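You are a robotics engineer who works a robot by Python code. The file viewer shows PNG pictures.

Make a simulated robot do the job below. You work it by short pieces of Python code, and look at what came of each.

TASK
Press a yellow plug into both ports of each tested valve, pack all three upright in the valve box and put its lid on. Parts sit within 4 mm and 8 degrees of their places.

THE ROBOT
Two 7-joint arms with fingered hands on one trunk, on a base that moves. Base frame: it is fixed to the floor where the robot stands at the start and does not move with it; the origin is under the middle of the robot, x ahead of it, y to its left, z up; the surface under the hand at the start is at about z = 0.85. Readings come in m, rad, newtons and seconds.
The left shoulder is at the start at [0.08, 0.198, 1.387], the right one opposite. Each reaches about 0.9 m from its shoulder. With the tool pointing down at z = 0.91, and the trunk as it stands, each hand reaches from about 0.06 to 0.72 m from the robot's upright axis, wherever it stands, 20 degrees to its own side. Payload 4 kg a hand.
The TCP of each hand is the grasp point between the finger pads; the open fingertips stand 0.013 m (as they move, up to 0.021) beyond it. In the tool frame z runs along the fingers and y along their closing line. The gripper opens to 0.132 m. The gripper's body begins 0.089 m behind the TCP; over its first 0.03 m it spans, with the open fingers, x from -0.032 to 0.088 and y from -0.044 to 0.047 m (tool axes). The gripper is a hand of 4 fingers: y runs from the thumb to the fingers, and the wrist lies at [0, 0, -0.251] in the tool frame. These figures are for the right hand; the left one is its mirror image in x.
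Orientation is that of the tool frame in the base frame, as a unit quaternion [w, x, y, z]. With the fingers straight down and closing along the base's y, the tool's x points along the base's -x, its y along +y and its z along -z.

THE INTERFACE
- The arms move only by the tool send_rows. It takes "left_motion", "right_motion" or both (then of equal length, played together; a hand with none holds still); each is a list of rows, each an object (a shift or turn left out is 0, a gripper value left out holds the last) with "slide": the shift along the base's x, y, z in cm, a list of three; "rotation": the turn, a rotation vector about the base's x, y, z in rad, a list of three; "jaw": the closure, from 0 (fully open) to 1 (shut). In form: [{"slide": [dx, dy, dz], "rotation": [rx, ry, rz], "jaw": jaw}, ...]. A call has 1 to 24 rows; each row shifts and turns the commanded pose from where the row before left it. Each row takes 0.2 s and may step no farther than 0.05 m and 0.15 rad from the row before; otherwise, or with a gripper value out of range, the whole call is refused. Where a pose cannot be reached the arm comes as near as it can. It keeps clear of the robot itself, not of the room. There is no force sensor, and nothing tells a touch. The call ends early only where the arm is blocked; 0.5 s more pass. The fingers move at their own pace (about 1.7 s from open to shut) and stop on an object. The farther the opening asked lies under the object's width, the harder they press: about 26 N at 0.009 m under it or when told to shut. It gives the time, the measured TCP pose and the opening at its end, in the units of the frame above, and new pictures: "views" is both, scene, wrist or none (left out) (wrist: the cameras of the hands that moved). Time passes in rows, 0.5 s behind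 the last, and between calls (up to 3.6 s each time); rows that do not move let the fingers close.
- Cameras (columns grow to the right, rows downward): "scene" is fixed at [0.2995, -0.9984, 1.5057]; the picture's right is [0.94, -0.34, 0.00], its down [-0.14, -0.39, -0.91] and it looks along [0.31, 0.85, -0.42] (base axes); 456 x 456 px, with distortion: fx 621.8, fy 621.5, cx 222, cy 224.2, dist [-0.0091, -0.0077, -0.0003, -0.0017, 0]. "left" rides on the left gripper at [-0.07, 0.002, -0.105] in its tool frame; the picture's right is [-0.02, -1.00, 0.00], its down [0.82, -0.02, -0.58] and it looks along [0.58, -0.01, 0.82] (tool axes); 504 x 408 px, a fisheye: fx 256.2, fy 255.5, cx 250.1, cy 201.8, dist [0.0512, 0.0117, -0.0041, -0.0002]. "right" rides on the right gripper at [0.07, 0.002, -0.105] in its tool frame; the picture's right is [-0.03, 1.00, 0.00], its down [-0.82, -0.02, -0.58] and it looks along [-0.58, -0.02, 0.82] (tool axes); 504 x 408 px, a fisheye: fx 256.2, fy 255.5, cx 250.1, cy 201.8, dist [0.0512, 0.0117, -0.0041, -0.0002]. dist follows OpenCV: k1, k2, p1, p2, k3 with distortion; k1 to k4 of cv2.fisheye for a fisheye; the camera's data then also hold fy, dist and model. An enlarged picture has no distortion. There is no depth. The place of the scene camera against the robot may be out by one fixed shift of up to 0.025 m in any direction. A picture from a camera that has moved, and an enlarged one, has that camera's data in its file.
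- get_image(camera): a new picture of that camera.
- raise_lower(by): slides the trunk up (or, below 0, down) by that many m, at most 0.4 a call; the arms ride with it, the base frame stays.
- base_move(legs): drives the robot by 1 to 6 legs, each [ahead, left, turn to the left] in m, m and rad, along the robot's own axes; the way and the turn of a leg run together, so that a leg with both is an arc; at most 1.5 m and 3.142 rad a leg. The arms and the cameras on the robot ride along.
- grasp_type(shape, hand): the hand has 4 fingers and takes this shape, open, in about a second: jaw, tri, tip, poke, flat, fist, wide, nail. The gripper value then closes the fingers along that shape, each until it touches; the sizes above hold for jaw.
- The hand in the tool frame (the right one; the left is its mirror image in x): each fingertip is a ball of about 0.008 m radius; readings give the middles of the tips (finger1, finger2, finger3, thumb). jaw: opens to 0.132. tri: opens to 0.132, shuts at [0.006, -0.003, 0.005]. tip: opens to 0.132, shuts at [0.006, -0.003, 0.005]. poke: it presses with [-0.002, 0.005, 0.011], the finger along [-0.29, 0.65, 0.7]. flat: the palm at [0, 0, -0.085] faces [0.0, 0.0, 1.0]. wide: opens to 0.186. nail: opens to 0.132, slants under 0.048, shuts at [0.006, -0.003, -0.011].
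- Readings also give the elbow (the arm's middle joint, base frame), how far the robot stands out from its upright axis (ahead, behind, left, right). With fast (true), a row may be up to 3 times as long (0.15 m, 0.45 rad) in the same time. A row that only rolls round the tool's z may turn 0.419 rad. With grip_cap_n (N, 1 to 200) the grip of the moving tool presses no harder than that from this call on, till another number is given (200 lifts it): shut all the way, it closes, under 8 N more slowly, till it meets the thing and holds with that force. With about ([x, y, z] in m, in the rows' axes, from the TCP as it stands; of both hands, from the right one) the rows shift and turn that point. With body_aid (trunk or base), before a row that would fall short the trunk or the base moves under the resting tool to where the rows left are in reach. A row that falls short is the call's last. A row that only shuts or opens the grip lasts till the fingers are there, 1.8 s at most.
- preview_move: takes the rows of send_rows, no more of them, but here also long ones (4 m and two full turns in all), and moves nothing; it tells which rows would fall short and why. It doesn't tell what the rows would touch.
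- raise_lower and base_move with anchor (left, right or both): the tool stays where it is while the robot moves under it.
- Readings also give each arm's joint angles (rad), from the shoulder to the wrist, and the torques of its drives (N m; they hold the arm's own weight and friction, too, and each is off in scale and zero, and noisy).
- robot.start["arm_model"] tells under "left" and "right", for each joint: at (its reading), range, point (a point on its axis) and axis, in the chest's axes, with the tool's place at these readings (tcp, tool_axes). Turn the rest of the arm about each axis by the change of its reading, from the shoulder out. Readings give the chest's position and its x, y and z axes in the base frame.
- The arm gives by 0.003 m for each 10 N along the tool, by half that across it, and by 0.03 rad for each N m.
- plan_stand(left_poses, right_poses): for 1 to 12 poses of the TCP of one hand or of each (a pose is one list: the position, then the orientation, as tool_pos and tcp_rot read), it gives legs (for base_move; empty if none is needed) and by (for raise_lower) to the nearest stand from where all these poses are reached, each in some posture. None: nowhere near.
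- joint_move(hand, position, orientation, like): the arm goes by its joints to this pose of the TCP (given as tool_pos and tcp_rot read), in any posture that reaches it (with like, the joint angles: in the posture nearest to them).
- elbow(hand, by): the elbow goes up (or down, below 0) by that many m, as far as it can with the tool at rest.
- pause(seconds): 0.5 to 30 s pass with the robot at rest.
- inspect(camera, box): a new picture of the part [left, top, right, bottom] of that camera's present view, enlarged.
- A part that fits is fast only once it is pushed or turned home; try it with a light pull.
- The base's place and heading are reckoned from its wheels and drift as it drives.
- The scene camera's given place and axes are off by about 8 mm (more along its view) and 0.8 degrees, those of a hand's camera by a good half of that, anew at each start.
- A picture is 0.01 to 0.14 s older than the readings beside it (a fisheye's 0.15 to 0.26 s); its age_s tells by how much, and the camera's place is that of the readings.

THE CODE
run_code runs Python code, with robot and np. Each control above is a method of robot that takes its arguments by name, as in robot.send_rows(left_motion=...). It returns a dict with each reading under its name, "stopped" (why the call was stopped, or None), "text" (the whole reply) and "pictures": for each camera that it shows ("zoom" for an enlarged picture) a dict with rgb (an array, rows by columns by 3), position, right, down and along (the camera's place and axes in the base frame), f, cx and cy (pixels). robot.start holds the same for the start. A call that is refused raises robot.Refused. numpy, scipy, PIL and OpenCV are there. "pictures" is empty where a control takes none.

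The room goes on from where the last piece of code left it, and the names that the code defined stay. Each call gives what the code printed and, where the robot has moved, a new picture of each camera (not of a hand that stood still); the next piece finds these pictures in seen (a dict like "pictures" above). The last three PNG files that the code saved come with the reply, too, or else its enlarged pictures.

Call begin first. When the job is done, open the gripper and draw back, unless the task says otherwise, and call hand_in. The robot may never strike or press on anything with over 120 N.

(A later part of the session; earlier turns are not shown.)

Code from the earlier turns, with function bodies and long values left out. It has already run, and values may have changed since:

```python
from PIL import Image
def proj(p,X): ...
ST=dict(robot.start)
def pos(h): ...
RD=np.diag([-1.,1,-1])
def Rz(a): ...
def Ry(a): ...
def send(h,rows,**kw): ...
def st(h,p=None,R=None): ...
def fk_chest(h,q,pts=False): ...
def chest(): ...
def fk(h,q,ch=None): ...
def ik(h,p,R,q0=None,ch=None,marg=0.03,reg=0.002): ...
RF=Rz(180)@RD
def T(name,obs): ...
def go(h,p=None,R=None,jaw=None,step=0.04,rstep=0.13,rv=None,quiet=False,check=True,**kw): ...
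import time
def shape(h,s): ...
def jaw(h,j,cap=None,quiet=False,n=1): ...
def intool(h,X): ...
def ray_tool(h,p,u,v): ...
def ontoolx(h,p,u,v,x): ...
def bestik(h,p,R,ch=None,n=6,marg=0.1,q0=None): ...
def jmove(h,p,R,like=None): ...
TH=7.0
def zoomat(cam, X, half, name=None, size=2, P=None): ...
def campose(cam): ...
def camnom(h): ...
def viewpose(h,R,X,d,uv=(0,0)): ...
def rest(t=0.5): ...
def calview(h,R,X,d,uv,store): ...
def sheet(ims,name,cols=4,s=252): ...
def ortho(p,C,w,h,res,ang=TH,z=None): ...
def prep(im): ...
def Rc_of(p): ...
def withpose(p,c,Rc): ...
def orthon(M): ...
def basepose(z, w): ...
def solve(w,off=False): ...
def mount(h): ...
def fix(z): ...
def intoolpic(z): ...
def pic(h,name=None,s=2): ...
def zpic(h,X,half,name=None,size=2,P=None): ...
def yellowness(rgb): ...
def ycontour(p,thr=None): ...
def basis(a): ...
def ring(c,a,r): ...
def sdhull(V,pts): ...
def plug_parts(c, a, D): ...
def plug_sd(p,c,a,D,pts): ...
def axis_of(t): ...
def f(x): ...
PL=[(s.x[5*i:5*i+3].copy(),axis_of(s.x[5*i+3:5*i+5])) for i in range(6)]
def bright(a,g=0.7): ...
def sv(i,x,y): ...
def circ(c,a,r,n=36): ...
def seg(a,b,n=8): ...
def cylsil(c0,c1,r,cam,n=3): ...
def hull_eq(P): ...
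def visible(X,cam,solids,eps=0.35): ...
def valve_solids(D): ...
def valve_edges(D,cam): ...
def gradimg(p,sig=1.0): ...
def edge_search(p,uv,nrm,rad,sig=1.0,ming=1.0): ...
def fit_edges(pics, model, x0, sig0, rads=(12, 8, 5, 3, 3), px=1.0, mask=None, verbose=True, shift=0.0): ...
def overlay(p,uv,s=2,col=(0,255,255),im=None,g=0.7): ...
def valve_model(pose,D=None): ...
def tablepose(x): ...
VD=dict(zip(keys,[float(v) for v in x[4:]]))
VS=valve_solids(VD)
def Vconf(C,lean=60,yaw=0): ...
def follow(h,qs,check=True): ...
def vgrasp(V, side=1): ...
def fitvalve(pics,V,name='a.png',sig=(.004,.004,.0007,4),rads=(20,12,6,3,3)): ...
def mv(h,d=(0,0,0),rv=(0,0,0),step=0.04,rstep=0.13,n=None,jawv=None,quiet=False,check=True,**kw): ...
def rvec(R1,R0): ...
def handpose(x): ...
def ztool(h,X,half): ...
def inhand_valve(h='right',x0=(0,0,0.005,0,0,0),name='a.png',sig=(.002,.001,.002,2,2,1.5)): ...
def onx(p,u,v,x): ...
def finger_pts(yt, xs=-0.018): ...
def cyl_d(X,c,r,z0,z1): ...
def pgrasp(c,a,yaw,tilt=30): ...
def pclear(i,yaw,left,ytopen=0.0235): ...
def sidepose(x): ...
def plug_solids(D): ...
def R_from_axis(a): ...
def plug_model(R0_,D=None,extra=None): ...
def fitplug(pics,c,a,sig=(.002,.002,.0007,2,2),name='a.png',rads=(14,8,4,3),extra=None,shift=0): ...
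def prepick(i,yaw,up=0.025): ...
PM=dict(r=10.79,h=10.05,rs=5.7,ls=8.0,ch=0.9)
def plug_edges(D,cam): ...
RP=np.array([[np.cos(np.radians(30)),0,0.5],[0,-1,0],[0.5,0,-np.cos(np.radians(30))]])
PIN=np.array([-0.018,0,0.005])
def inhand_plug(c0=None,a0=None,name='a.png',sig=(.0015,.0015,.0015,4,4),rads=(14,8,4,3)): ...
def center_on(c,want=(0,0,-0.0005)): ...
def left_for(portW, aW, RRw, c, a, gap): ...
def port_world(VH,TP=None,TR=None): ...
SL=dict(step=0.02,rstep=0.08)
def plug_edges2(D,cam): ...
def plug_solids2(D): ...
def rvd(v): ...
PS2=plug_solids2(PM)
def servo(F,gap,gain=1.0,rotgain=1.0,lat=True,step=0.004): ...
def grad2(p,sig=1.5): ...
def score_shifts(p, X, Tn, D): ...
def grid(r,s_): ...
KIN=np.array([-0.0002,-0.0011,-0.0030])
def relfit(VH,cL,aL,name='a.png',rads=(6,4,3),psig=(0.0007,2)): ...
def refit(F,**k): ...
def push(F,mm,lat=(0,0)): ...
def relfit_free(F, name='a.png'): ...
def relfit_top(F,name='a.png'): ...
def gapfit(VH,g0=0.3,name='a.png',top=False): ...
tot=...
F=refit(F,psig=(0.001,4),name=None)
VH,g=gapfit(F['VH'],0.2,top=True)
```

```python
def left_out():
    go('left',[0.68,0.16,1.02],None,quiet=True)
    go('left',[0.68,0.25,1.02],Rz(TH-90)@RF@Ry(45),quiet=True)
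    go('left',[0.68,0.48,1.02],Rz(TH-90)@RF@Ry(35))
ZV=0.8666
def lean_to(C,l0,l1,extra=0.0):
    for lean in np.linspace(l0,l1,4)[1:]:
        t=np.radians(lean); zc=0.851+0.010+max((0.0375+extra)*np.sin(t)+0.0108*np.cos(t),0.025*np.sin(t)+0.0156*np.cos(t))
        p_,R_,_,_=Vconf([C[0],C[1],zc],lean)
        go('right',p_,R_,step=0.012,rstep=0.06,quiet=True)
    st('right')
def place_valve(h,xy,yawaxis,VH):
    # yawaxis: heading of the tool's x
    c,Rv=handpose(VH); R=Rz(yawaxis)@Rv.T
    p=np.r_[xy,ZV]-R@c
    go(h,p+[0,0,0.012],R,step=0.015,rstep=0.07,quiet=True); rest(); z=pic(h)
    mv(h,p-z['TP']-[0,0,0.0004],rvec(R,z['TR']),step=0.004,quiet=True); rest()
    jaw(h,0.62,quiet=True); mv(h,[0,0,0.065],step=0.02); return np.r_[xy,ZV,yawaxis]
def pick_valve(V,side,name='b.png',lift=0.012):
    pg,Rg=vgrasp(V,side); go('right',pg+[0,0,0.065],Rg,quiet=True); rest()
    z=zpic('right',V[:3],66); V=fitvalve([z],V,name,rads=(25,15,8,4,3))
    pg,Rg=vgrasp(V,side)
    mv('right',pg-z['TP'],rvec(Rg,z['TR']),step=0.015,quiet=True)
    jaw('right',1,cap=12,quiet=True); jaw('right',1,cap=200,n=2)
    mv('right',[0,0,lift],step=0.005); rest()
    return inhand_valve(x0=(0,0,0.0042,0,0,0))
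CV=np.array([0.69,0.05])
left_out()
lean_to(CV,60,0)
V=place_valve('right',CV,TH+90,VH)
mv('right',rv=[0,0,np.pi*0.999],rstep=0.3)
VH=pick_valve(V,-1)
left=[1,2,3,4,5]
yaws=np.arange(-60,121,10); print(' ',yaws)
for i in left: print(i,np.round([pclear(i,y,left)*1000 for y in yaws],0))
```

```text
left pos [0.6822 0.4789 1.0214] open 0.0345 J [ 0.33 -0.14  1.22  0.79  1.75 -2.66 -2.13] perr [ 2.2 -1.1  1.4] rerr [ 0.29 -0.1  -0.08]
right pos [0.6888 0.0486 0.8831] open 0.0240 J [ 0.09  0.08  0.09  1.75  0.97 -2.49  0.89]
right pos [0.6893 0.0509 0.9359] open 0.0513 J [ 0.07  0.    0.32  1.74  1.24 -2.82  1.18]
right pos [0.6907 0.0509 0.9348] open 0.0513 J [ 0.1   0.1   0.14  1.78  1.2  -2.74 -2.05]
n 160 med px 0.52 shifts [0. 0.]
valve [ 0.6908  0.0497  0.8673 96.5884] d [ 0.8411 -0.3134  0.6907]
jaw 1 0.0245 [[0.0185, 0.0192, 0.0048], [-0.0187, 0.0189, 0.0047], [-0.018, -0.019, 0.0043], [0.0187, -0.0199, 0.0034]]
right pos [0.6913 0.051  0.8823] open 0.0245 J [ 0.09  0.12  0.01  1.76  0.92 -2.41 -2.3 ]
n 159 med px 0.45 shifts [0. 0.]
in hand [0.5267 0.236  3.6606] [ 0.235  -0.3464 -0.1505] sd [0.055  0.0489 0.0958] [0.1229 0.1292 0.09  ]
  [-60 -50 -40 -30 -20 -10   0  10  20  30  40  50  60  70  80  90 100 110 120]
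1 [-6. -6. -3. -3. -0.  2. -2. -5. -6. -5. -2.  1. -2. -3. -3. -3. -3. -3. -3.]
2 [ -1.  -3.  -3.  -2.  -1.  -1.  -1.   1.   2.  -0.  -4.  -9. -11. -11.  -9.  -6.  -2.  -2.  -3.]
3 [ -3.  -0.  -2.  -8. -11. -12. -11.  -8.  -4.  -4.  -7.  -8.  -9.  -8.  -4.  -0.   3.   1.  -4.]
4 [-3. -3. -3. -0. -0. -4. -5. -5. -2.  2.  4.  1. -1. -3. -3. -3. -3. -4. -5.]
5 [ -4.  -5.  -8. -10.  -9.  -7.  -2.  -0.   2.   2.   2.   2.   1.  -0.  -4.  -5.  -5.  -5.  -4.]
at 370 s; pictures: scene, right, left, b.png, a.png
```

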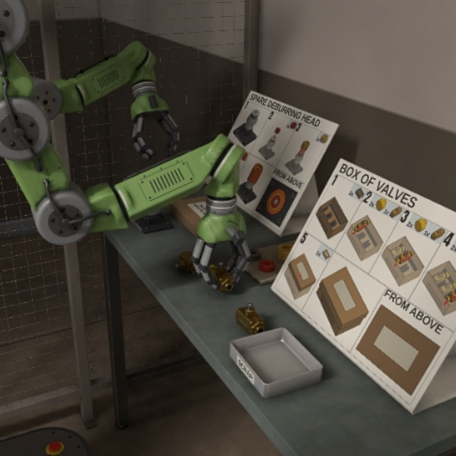

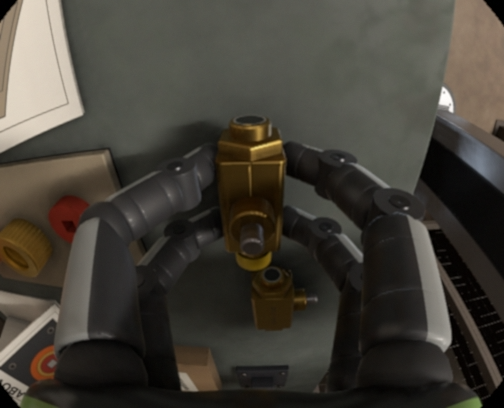

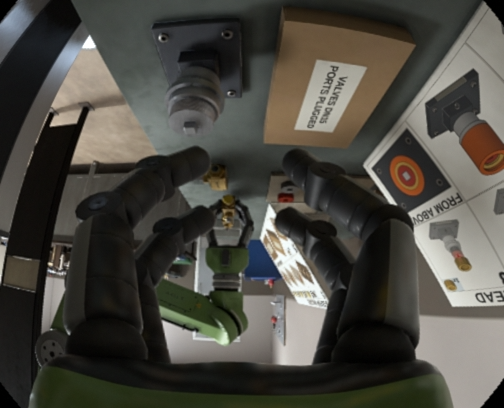

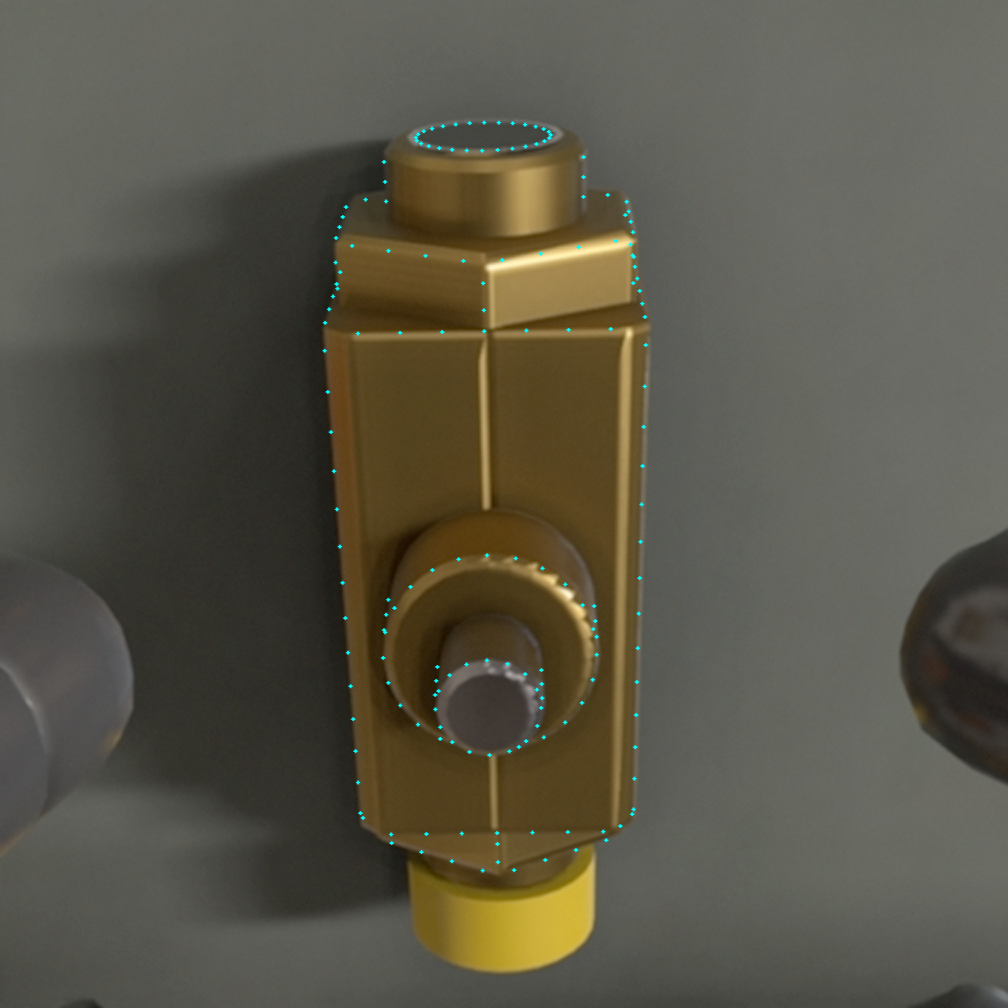

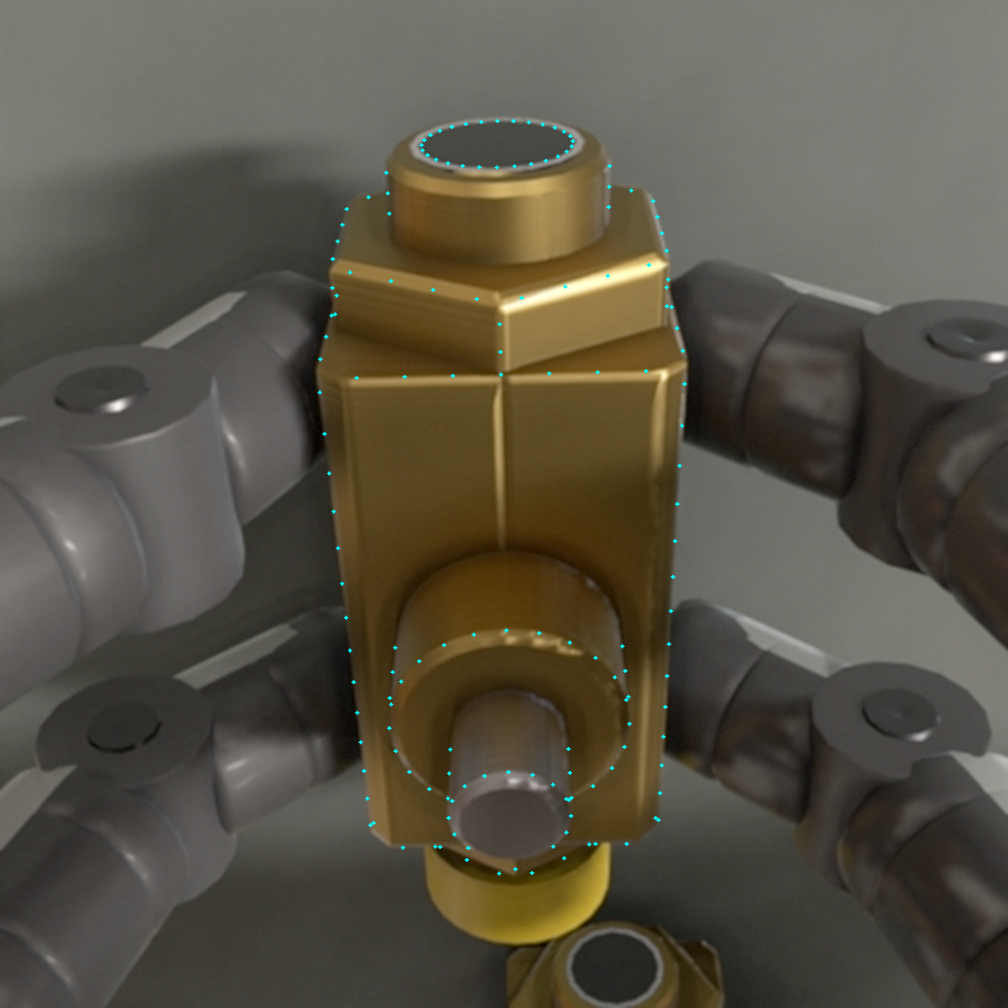

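```python
mv('right',rv=[0,0,-np.pi*0.999],rstep=0.14)
lean_to(CV,0,60,0.010); VH=inhand_valve(x0=VH,name=None)
GH=0.002
def pick_plug_approach(i,yaw):
    jaw('left',0.755,quiet=True); rest(1)
    p,R=pgrasp(*PL[i],yaw)
    go('left',[p[0],min(p[1],0.60),1.01],R,quiet=True)
    go('left',p+[0,0,0.025],R,step=0.025,quiet=True); rest()
    z=zpic('left',PL[i][0],50); c,a=fitplug([z],*PL[i],name='b.png',sig=(.0015,.0015,.0005,1,1))
    p,R=pgrasp(c,a,yaw)
    mv('left',p-z['TP']+[0,0,0.002],rvec(R,z['TR']),step=0.006); rest()
    return inhand_plug(PIN-RP[:,2]*(GH+0.002),RP[:,2])
def pick_plug_close(c,a):
    center_on(c,want=(0.0003,0,-GH)); rest(); c,a=inhand_plug(name=None)
    e=RP.T@(c-PIN)*1000
    if abs(e[0])>1.3 or abs(e[1])>1.0 or abs(e[2]+GH*1000)>0.9:
        center_on(c,want=(0.0003,0,-GH)); rest(); c,a=inhand_plug(name=None)
    jaw('left',1,cap=4,quiet=True); jaw('left',1,n=3,quiet=True); jaw('left',1,cap=200,n=3)
    mv('left',[0,0,0.02],step=0.005,quiet=True); rest()
    return inhand_plug(c+RP@np.array([-0.001,0,0.0015]),a)
ch_,ah_=pick_plug_approach(4,40)
```

```text
right pos [0.691  0.0512 0.8823] open 0.0245 J [ 0.09 -0.05  0.36  1.55  0.89 -2.37  0.81]
right pos [0.6902 0.045  0.9073] open 0.0245 J [ 0.59  0.21  0.38  0.84  2.   -2.64  0.64]
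n 157 med px 0.5 shifts [0. 0.]
in hand [0.3184 0.3469 3.8217] [ 0.0584 -0.2458 -0.1991] sd [0.0571 0.0478 0.0957] [0.1287 0.1305 0.0853]
n 68 med px 0.3 shifts [0. 0.]
plug [691.8454 580.365  871.9056] d [0.0125 0.1162 0.4297] axis [-0.0058 -0.004   1.    ] dtilt [-0.3808 -0.7257] sd [0.1452 0.1168 0.1647] [0.2426 0.2382]
left pos [0.7014 0.5894 0.8908] open 0.0330 J [ 0.1  -0.4   0.86  1.25  0.18 -1.47 -0.65]
n 71 med px 0.38 shifts [0. 0.]
plug [-20.9589   0.6106   8.3827] d [-0.9589  0.6106 -0.0814] axis [ 0.4934 -0.0059 -0.8698] dtilt [0.3391 0.4336] sd [0.0997 0.0253 0.209 ] [0.2117 0.1923]
  from pinch, plug axes (mm) [-0.8712 -0.6106 -4.4089] tilt [-0.4336  0.3391]
at 390 s; pictures: scene, right, left, b.png, a.png
```

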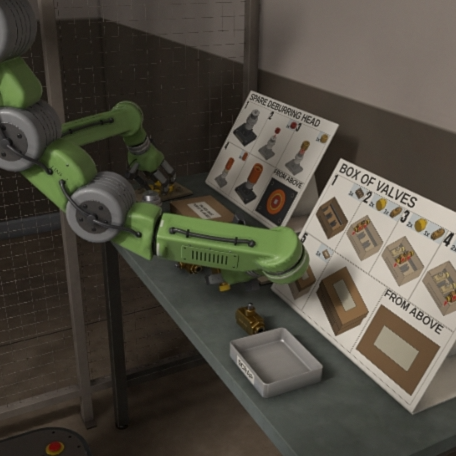

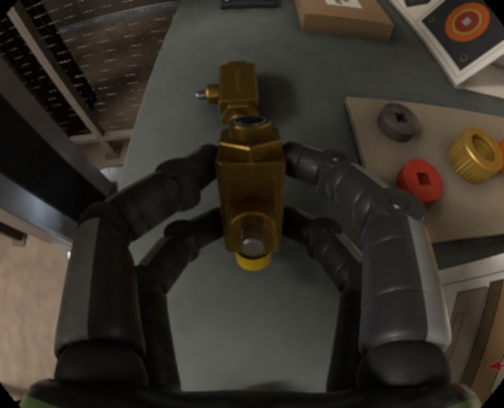

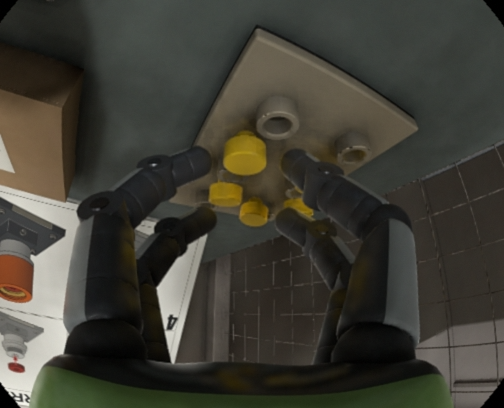

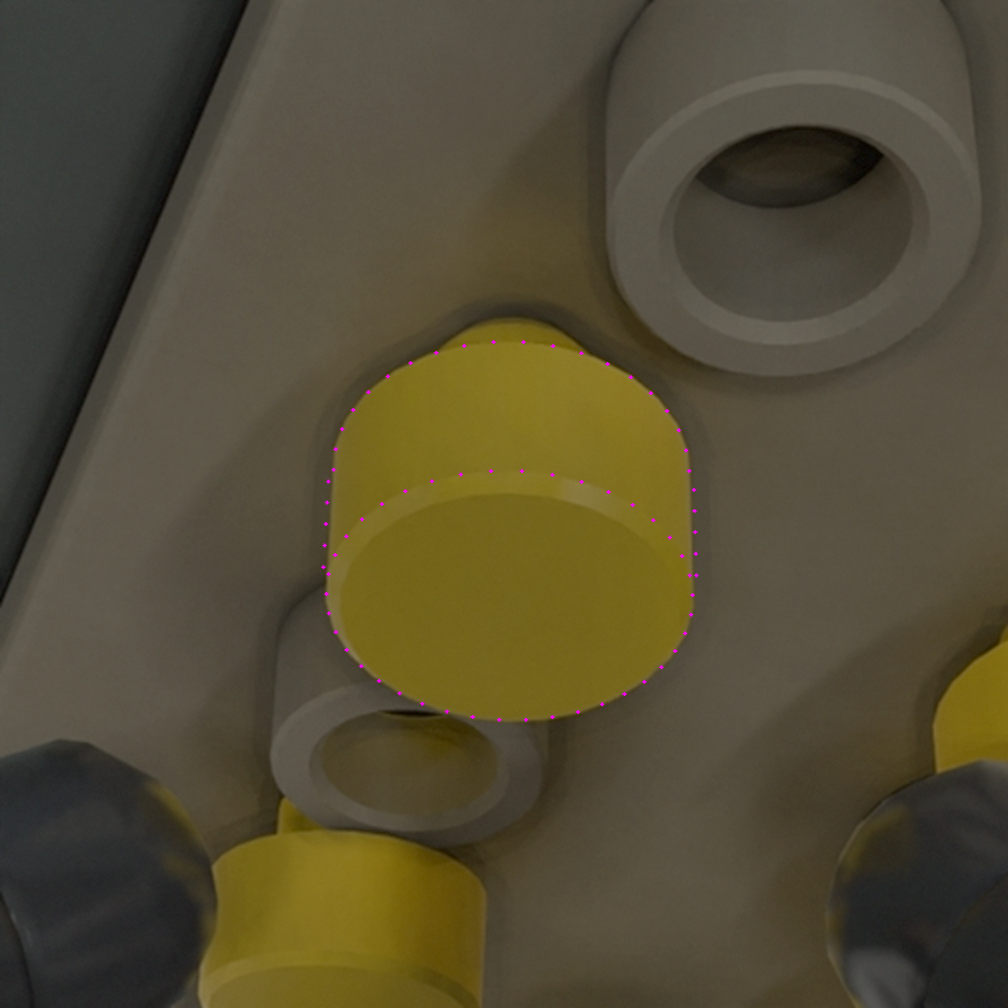

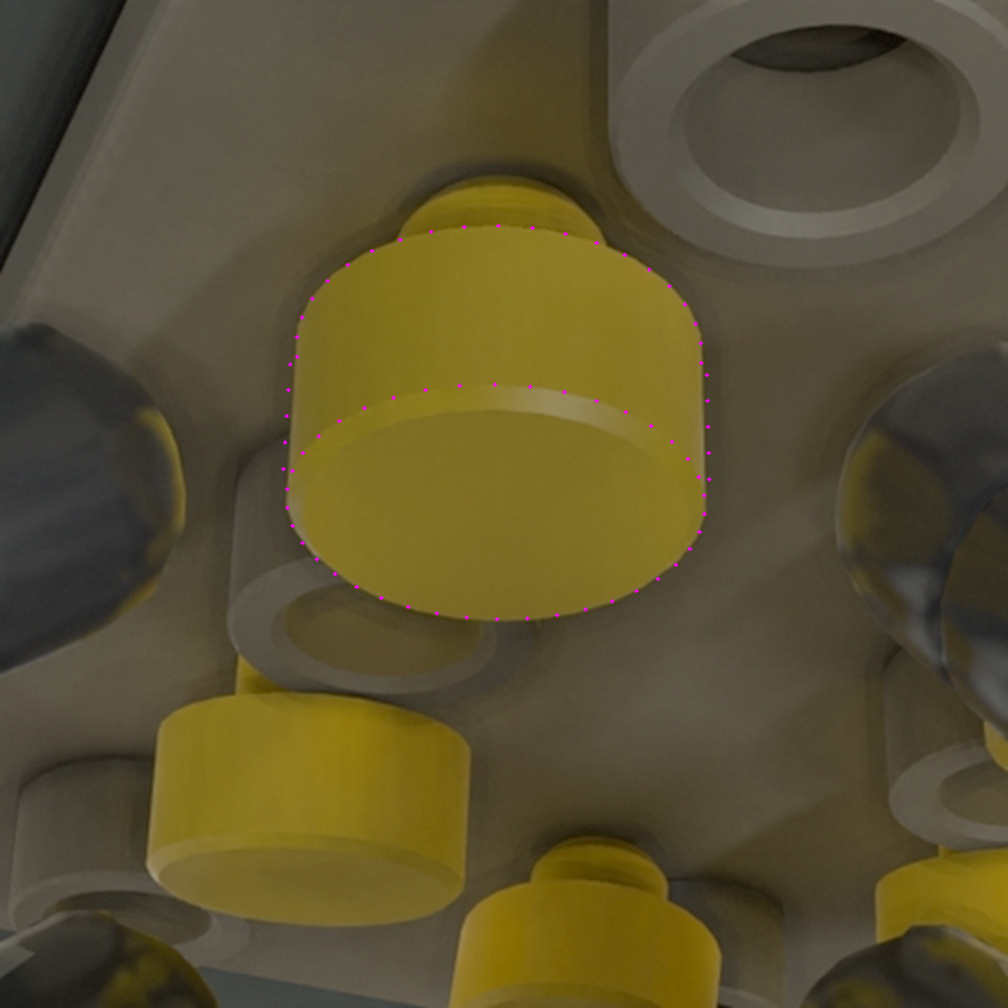

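```python
ch_,ah_=pick_plug_close(ch_,ah_)
```

```text
n 71 med px 0.43 shifts [0. 0.]
plug [-19.027   -0.6031   6.8697] d [-0.027  -0.6031  0.1377] axis [ 0.4935 -0.0063 -0.8697] dtilt [0.3582 0.4255] sd [0.1054 0.0252 0.2103] [0.2063 0.1941]
  from pinch, plug axes (mm) [ 0.0455  0.6031 -2.1327] tilt [-0.4254  0.3582]
jaw 1 0.0092 [[-0.018, 0.0175, 0.0048], [0.0187, 0.0045, 0.0034], [0.0175, -0.0051, 0.0039], [-0.018, -0.0133, 0.0047]]
n 43 med px 0.81 shifts [0. 0.]
plug [-20.8758   0.1088   1.3159] d [-1.7328  0.7119 -3.7548] axis [ 0.5293 -0.0449 -0.8472] dtilt [ 2.2176 -2.4183] sd [0.1677 0.0353 0.3195] [0.3458 0.3067]
  from pinch, plug axes (mm) [-4.3326 -0.1088  1.7526] tilt [1.9922 2.574 ]
at 396 s; pictures: scene, left, a.png
```

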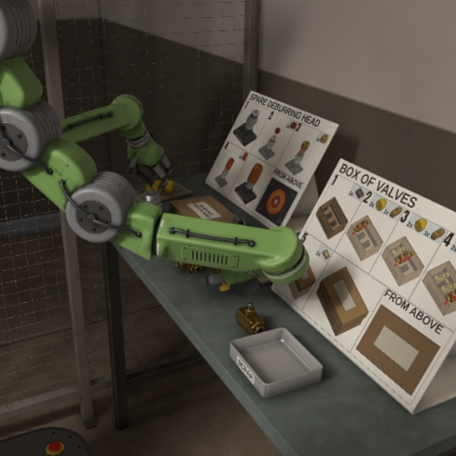

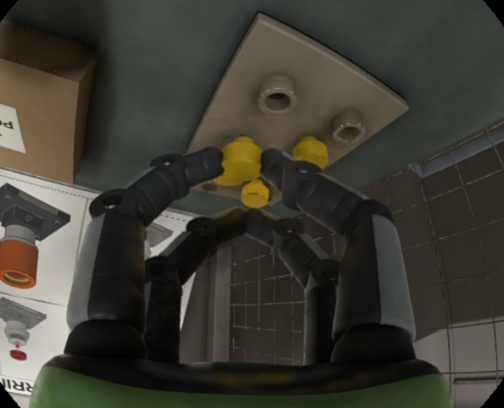

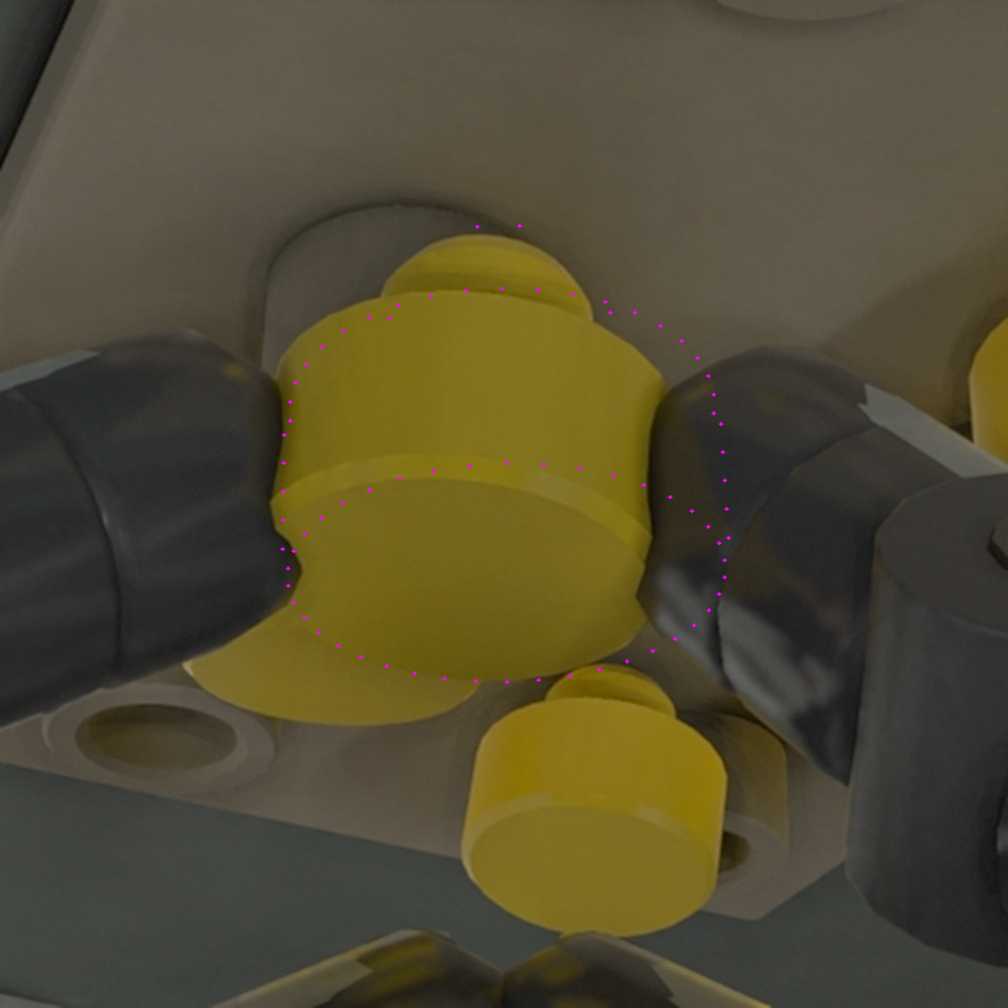

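```python
def held_plug(name='a.png'):
    z=ztool('left',PIN,50); p=intoolpic(z); best=(-1,)
    G=np.stack(np.meshgrid(np.arange(-3,3.1,0.4),np.arange(-4,4.1,0.35),np.arange(-4,4.1,0.35),indexing='ij'),-1).reshape(-1,3)/1000
    v=PIN-p['position']; v/=np.linalg.norm(v); e1=np.array([0,1.,0]); e2=np.cross(v,e1)
    G=np.stack(np.meshgrid([-2,-1,0,1],np.arange(-4,4.1,0.3),np.arange(-4,4.1,0.3),indexing='ij'),-1).reshape(-1,3)@np.array([v,e1,e2])/1000
    def m(x,p,wantvis):
        c=np.array(x[:3]); R=RP@rvd([x[3],x[4],0]); cam=R.T@(p['position']-c)*1000; X,Tn=plug_edges2(PM,cam)
        return c+X@R.T/1000,Tn@R.T,((visible(X,cam,PS2,0.12)&(abs(X[:,1])<8.5)) if wantvis else None)
    for tx in np.arange(-12,12.1,3):
        for ty in np.arange(-12,12.1,3):
            X,Tn,vis=m(np.r_[PIN,tx,ty],p,True); sc=score_shifts(p,X[vis],Tn[vis],G)/vis.sum(); k=sc.argmax()
            if sc[k]>best[0]: best=(sc[k],np.r_[PIN+G[k],tx,ty])
    x,sd=fit_edges([p],m,best[1],(.001,.001,.001,3,3),rads=(6,4,3))
    c=x[:3]; a=(RP@rvd([x[3],x[4],0]))[:,2]
    print('held plug from pinch (mm)',np.round(RP.T@(c-PIN)*1000,2),'tilt',np.round(np.degrees(RP.T@a)[:2],1))
    if name: X,_,vis=m(x,p,True); Image.fromarray(overlay(p,proj(p,X[vis]),col=(255,0,255))).save(name)
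    return c,a
t0=time.time(); ch_,ah_=held_plug(); print(time.time()-t0)
```

```text
n 78 med px 0.41 shifts [0. 0.]
held plug from pinch (mm) [-0.16 -2.09 -0.72] tilt [ 1.7 -3.5]
6.154515504837036
at 396 s; pictures: a.png
```

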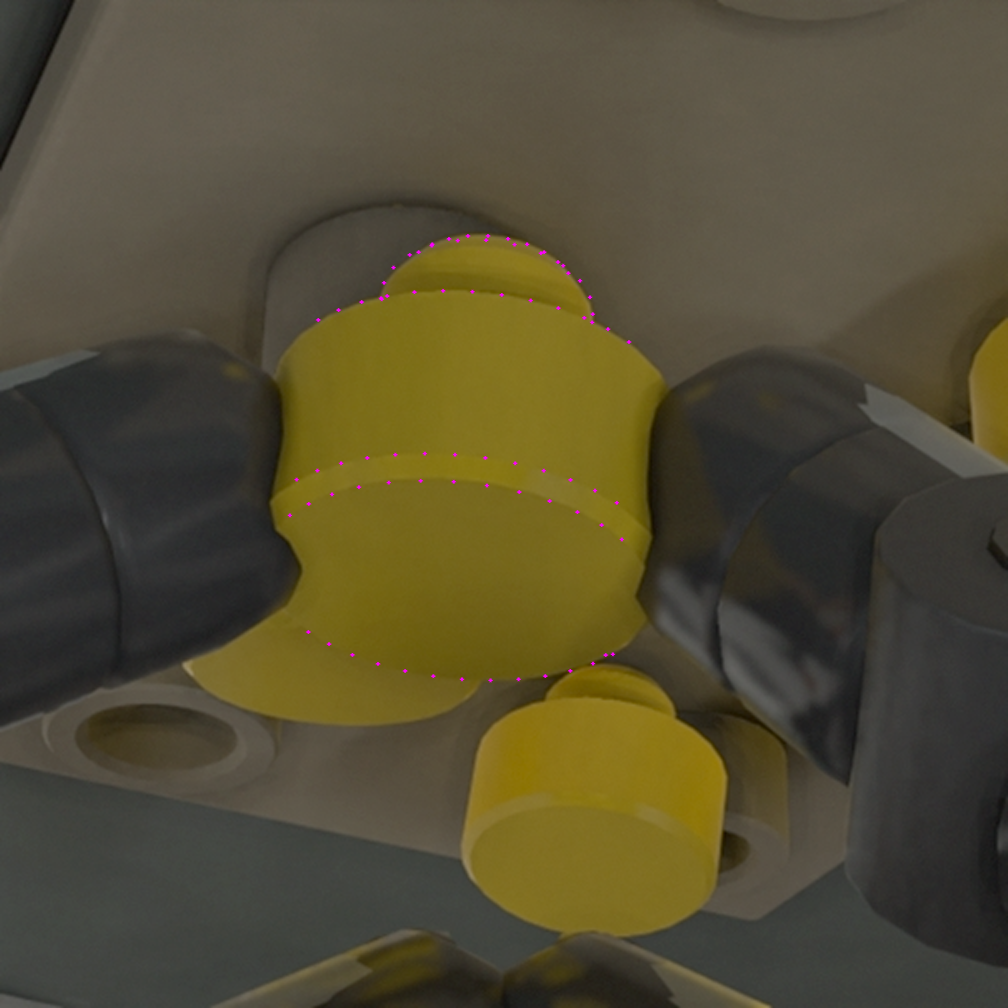

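```python
def carry(VH):
    p=pos('left'); go('left',[min(p[0],0.70),min(p[1],0.60),1.02],None,quiet=True,**SL)
    go('left',[0.68,0.48,1.02],Rz(TH-90)@RF@Ry(35),quiet=True,**SL)
    go('left',[0.68,0.25,1.02],Rz(TH-90)@RF@Ry(45),quiet=True,**SL); rest()
    c,a=held_plug(None)
    zr=pic('right'); pw,aw=port_world(VH,zr['TP'],zr['TR']); pw=pw-zr['TR']@KIN
    pL,RL=left_for(pw,aw,zr['TR'],c,a,0.04); go('left',pL,RL,quiet=True,**SL); rest(); zl=pic('left')
    pL,RL=left_for(pw,aw,zr['TR'],c,a,0.015); mv('left',pL-zl['TP'],rvec(RL,zl['TR']),step=0.008); rest()
    return relfit(VH,c,a,name=None)
def align(F):
    servo(F,10.5,gain=0.9); F=refit(F,name=None)
    for k in range(4):
        e=np.hypot(F['tip'][1],F['tip'][2]-0.2)
        if e<0.45 and F['gap']<10: break
        F['tip'][2]-=0.2; servo(F,9.0,gain=0.75,rotgain=0); F=refit(F)
    return F
F=carry(VH); F=align(F)
```

```text
n 74 med px 0.55 shifts [0. 0.]
held plug from pinch (mm) [ 0.59 -1.93 -1.14] tilt [ 1.1 -2.7]
left pos [0.6917 0.0758 0.9731] open 0.0099 J [-0.43 -0.05  0.71  0.97  1.46 -1.49 -2.42]
n 297 med px 0.36 shifts [0. 0. 0. 0.]
gap 15.36  tip y,z -2.71 -1.57  head y,z -2.89 -1.63 tilt y,z -0.8 -0.2 | valve in hand [0.38 0.38 3.44] [ 0.3  0.1 -0.4] | kin [ 1.1 -0.3 -4.1] | plug in hand [-0.97 -1.95 -0.12] [ 1.7 -1.9]
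n 295 med px 0.41 shifts [0. 0. 0. 0.]
gap 11.30  tip y,z -1.13 -0.41  head y,z -1.19 -0.45 tilt y,z -0.3 -0.2 | valve in hand [0.44 0.36 3.41] [ 0.3  0.2 -0.3] | kin [ 1.8  0.1 -4. ] | plug in hand [-0.96 -1.98 -0.14] [ 1.6 -1.9]
n 289 med px 0.39 shifts [0. 0. 0. 0.]
gap 9.26  tip y,z 0.31 -0.59  head y,z -0.06 -0.44 tilt y,z -1.6 0.7 | valve in hand [0.48 0.33 3.57] [ 0.4  0.4 -0.3] | kin [ 1.  -0.1 -3.7] | plug in hand [-1.22 -1.93 -0.61] [ 2.6 -0.5]
n 292 med px 0.41 shifts [0. 0. 0. 0.]
gap 8.95  tip y,z -0.05 -0.03  head y,z -0.43 0.13 tilt y,z -1.7 0.7 | valve in hand [0.46 0.37 3.61] [ 0.2  0.4 -0.3] | kin [ 0.8 -0.3 -3.8] | plug in hand [-1.2  -1.95 -0.63] [ 2.6 -0.4]
at 416 s; pictures: scene, left, a.png
```

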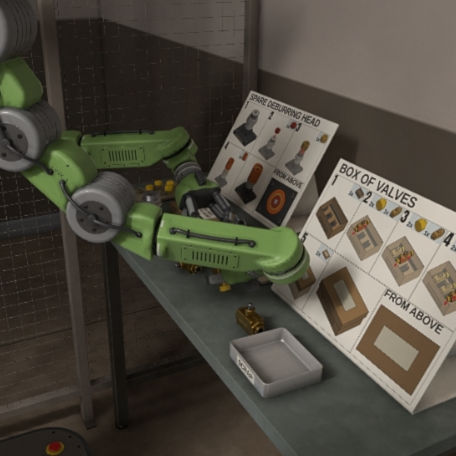

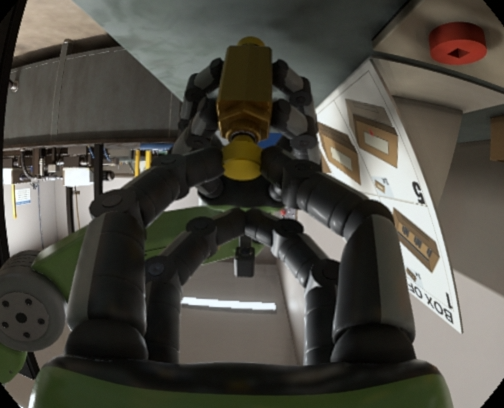

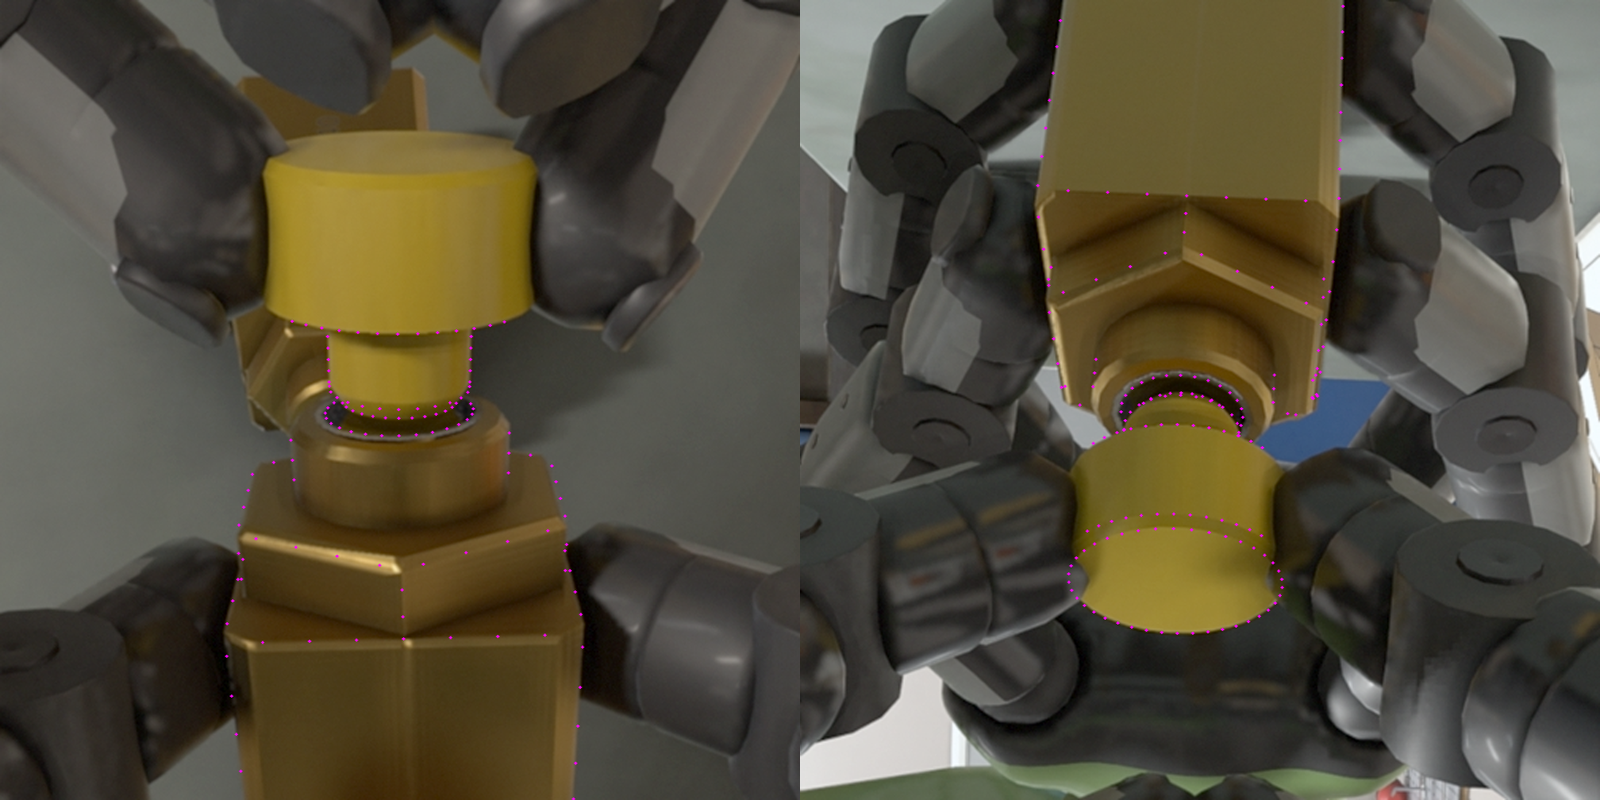

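```python
def insert(F):
    j0=ST['right_joint torques'][4]; tot=0
    for mm in (3.5,3,3,3,3,2.5,2):
        v0=F['VH'].copy(); c0=F['cL'].copy(); g0=F['gap']; push(F,mm); tot+=mm; F=refit(F,psig=(0.001,4))
        dj=ST['right_joint torques'][4]-j0; print('   force ~%.1f N'%(dj/0.21))
        if np.linalg.norm(F['VH'][:3]-v0[:3])>0.0012 or abs(F['a'][1:]).max()>0.1 or np.hypot(*F['tip'][1:])>1.6: print('CHECK'); return F,False
        if dj>2.1: break
    return F,(F['gap']<0.45)
def release(F):
    push(F,-6); jaw('left',0.74,quiet=True); rest()
    mv('left',F['RvW']@np.array([0.03,0,0]),step=0.01,quiet=True); rest()
    return gapfit(F['VH'],0.2,'b.png',top=True)
F,ok=insert(F); print(ok)
if ok: VH,g=release(F)
```

```text
n 233 med px 0.37 shifts [0. 0. 0. 0.]
gap 6.67  tip y,z 0.01 0.01  head y,z -0.29 0.01 tilt y,z -1.3 -0.0 | valve in hand [0.4  0.42 3.6 ] [ 0.2  0.3 -0.2] | kin [ 0.7  0.3 -3.9] | plug in hand [-1.17 -1.9   0.02] [ 1.7 -0.6]
   force ~1.0 N
n 232 med px 0.43 shifts [0. 0. 0. 0.]
gap 5.67  tip y,z -0.03 -0.02  head y,z -0.30 -0.02 tilt y,z -1.2 0.0 | valve in hand [0.46 0.44 3.29] [ 0.2  0.4 -0.1] | kin [ 1.7 -1.2 -4.5] | plug in hand [-1.24 -2.    0.39] [ 1.7 -0.5]
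   force ~3.6 N
n 218 med px 0.46 shifts [0. 0. 0. 0.]
gap 4.13  tip y,z 0.08 0.07  head y,z -0.21 0.10 tilt y,z -1.3 0.2 | valve in hand [0.36 0.56 3.59] [-0.1  0.6  0.2] | kin [ 1.5 -0.8 -4.3] | plug in hand [-1.19 -2.15  0.57] [1.9 0. ]
   force ~5.2 N
n 191 med px 0.39 shifts [0. 0. 0. 0.]
gap 0.31  tip y,z -0.04 0.23  head y,z -0.16 0.07 tilt y,z -0.5 -0.7 | valve in hand [0.44 0.53 3.84] [-0.1  0.8  0.3] | kin [ 1.3 -0.4 -3.5] | plug in hand [-0.92 -2.03  0.39] [ 1.3 -0.7]
   force ~4.8 N
n 189 med px 0.35 shifts [0. 0. 0. 0.]
gap -0.19  tip y,z -0.20 0.25  head y,z -0.16 0.27 tilt y,z 0.2 0.1 | valve in hand [0.43 0.66 3.68] [-0.2  0.8  0.3] | kin [ 0.8 -0.8 -3.1] | plug in hand [-0.74 -2.14  0.56] [ 2.  -1.1]
   force ~7.2 N
n 191 med px 0.35 shifts [0. 0. 0. 0.]
gap -0.16  tip y,z -0.15 0.27  head y,z -0.08 0.26 tilt y,z 0.3 -0.1 | valve in hand [0.25 0.69 3.97] [-0.3  0.9  0.6] | kin [ 0.9  0.1 -2.8] | plug in hand [-0.7  -2.34  0.81] [ 1.9 -1. ]
   force ~9.2 N
n 187 med px 0.37 shifts [0. 0. 0. 0.]
gap -0.19  tip y,z -0.13 0.28  head y,z -0.09 0.29 tilt y,z 0.2 0.0 | valve in hand [0.2  0.79 3.77] [-0.2  1.   0.5] | kin [ 1.   1.  -4.1] | plug in hand [-0.78 -2.89  1.34] [ 2.  -0.9]
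   force ~11.5 N
True
gap -0.34 tilt 0.9 0.3 | valve [0.09 0.37 4.8 ] [0.2 0.8 0.3] | J5 1.44 J6 1.52 z 0.9092
at 432 s; pictures: scene, left, a.png, b.png
```

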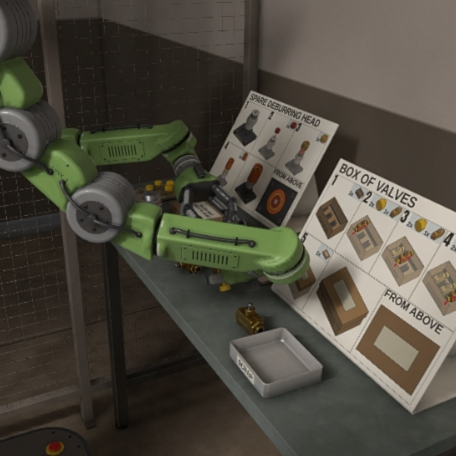

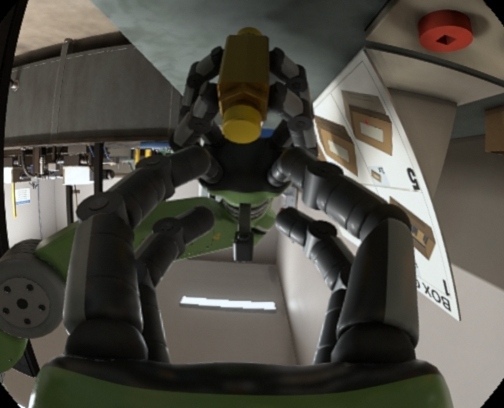

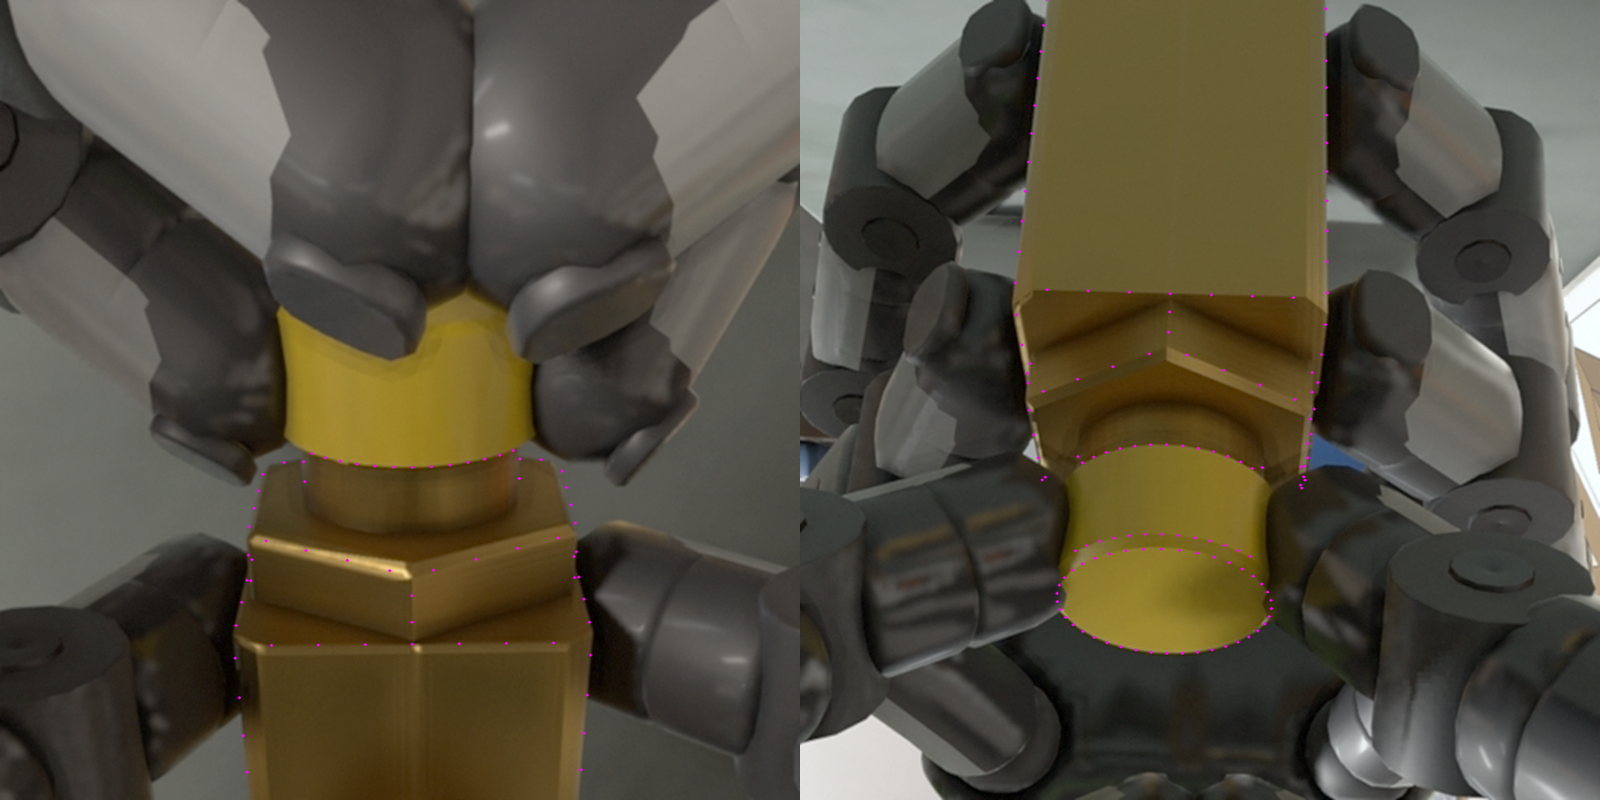

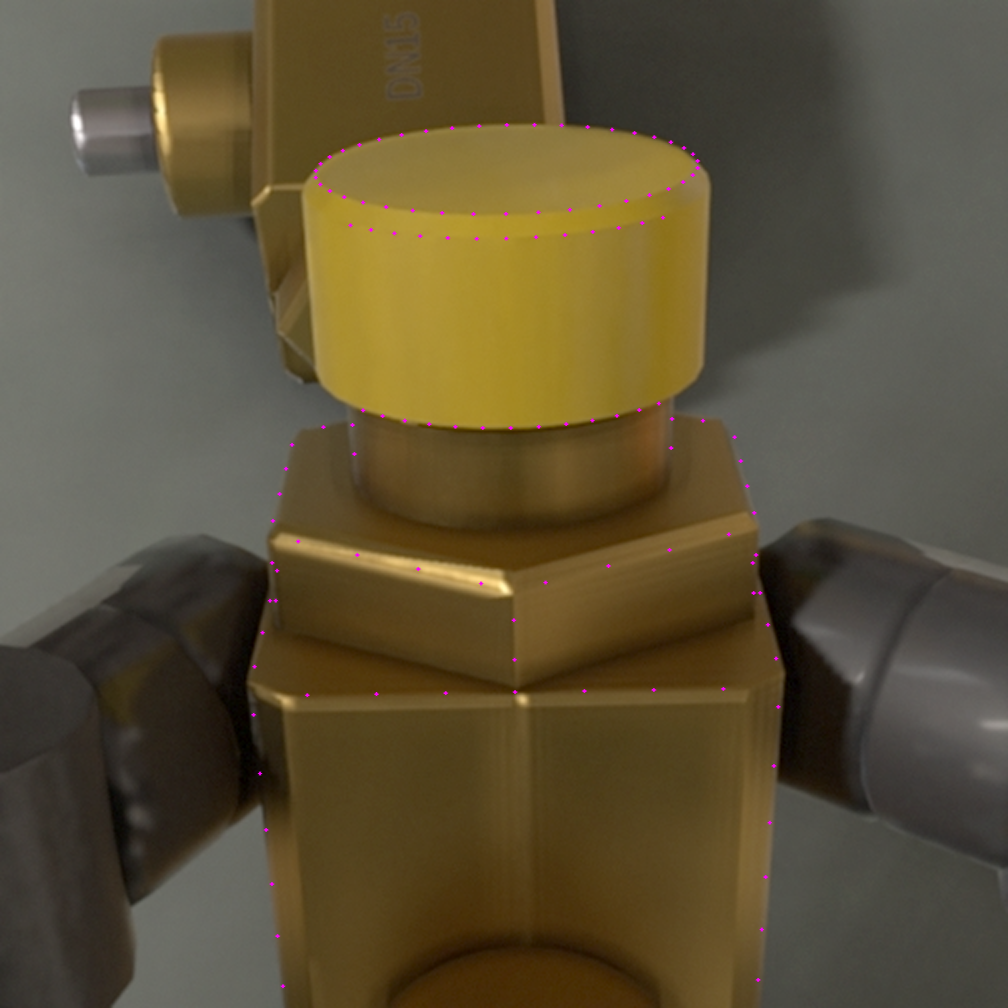

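```python
VH=inhand_valve(x0=F['VH'],name=None)
left_out()
lean_to(CV,60,0,0.010)
mv('right',[0,0,0.045],step=0.012)
go('right',[0.725,0.12,0.93],Rz(TH)@RD,step=0.015,rstep=0.1)
go('right',[0.68,0.27,0.93],None,step=0.015)
VH=inhand_valve(x0=VH,name=None)
PC=place_valve('right',np.array([0.635,0.285]),TH+180,VH); rest()
z=zpic('right',PC[:3],70); PC=fitvalve([z],PC,'a.png')
```

```text
n 134 med px 0.54 shifts [0. 0.]
in hand [0.4179 0.5056 3.7481] [0.2175 0.2284 0.2225] sd [0.0907 0.0475 0.1079] [0.1261 0.1384 0.0923]
left pos [0.6806 0.4803 1.0178] open 0.0333 J [ 0.33 -0.12  1.18  0.81  1.76 -2.67 -2.12] perr [ 0.6  0.3 -2.2] rerr [-0.07  0.32 -0.3 ]
right pos [0.6894 0.0497 0.8811] open 0.0249 J [ 0.09 -0.08  0.43  1.52  0.9  -2.38  0.8 ]
right pos [0.6894 0.0488 0.9258] open 0.0249 J [ 0.09 -0.13  0.6   1.53  1.09 -2.63  1.  ]
right pos [0.7271 0.1195 0.9293] open 0.0249 J [-0.08  0.13  0.35  1.52  1.1  -2.66 -0.39] perr [ 2.1 -0.5 -0.7] rerr [-0.44 -0.26  0.11]
right pos [0.6802 0.2683 0.93  ] open 0.0249 J [-0.44  0.13  0.43  1.42  1.09 -2.63 -0.05] perr [ 0.2 -1.7  0. ]
n 140 med px 0.49 shifts [0. 0.]
in hand [0.1521 0.4232 4.0364] [ 0.7602  0.0126 -0.2139] sd [0.0861 0.0489 0.1052] [0.1209 0.1329 0.0905]
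right pos [0.6352 0.2827 0.9334] open 0.0505 J [-0.52 -0.02  0.55  1.48  1.13 -2.67  0.08]
n 133 med px 0.36 shifts [0. 0.]
valve [  0.6354   0.2832   0.8671 186.4278] d [ 0.3608 -1.834   0.4973]
at 456 s; pictures: scene, right, left, a.png
```

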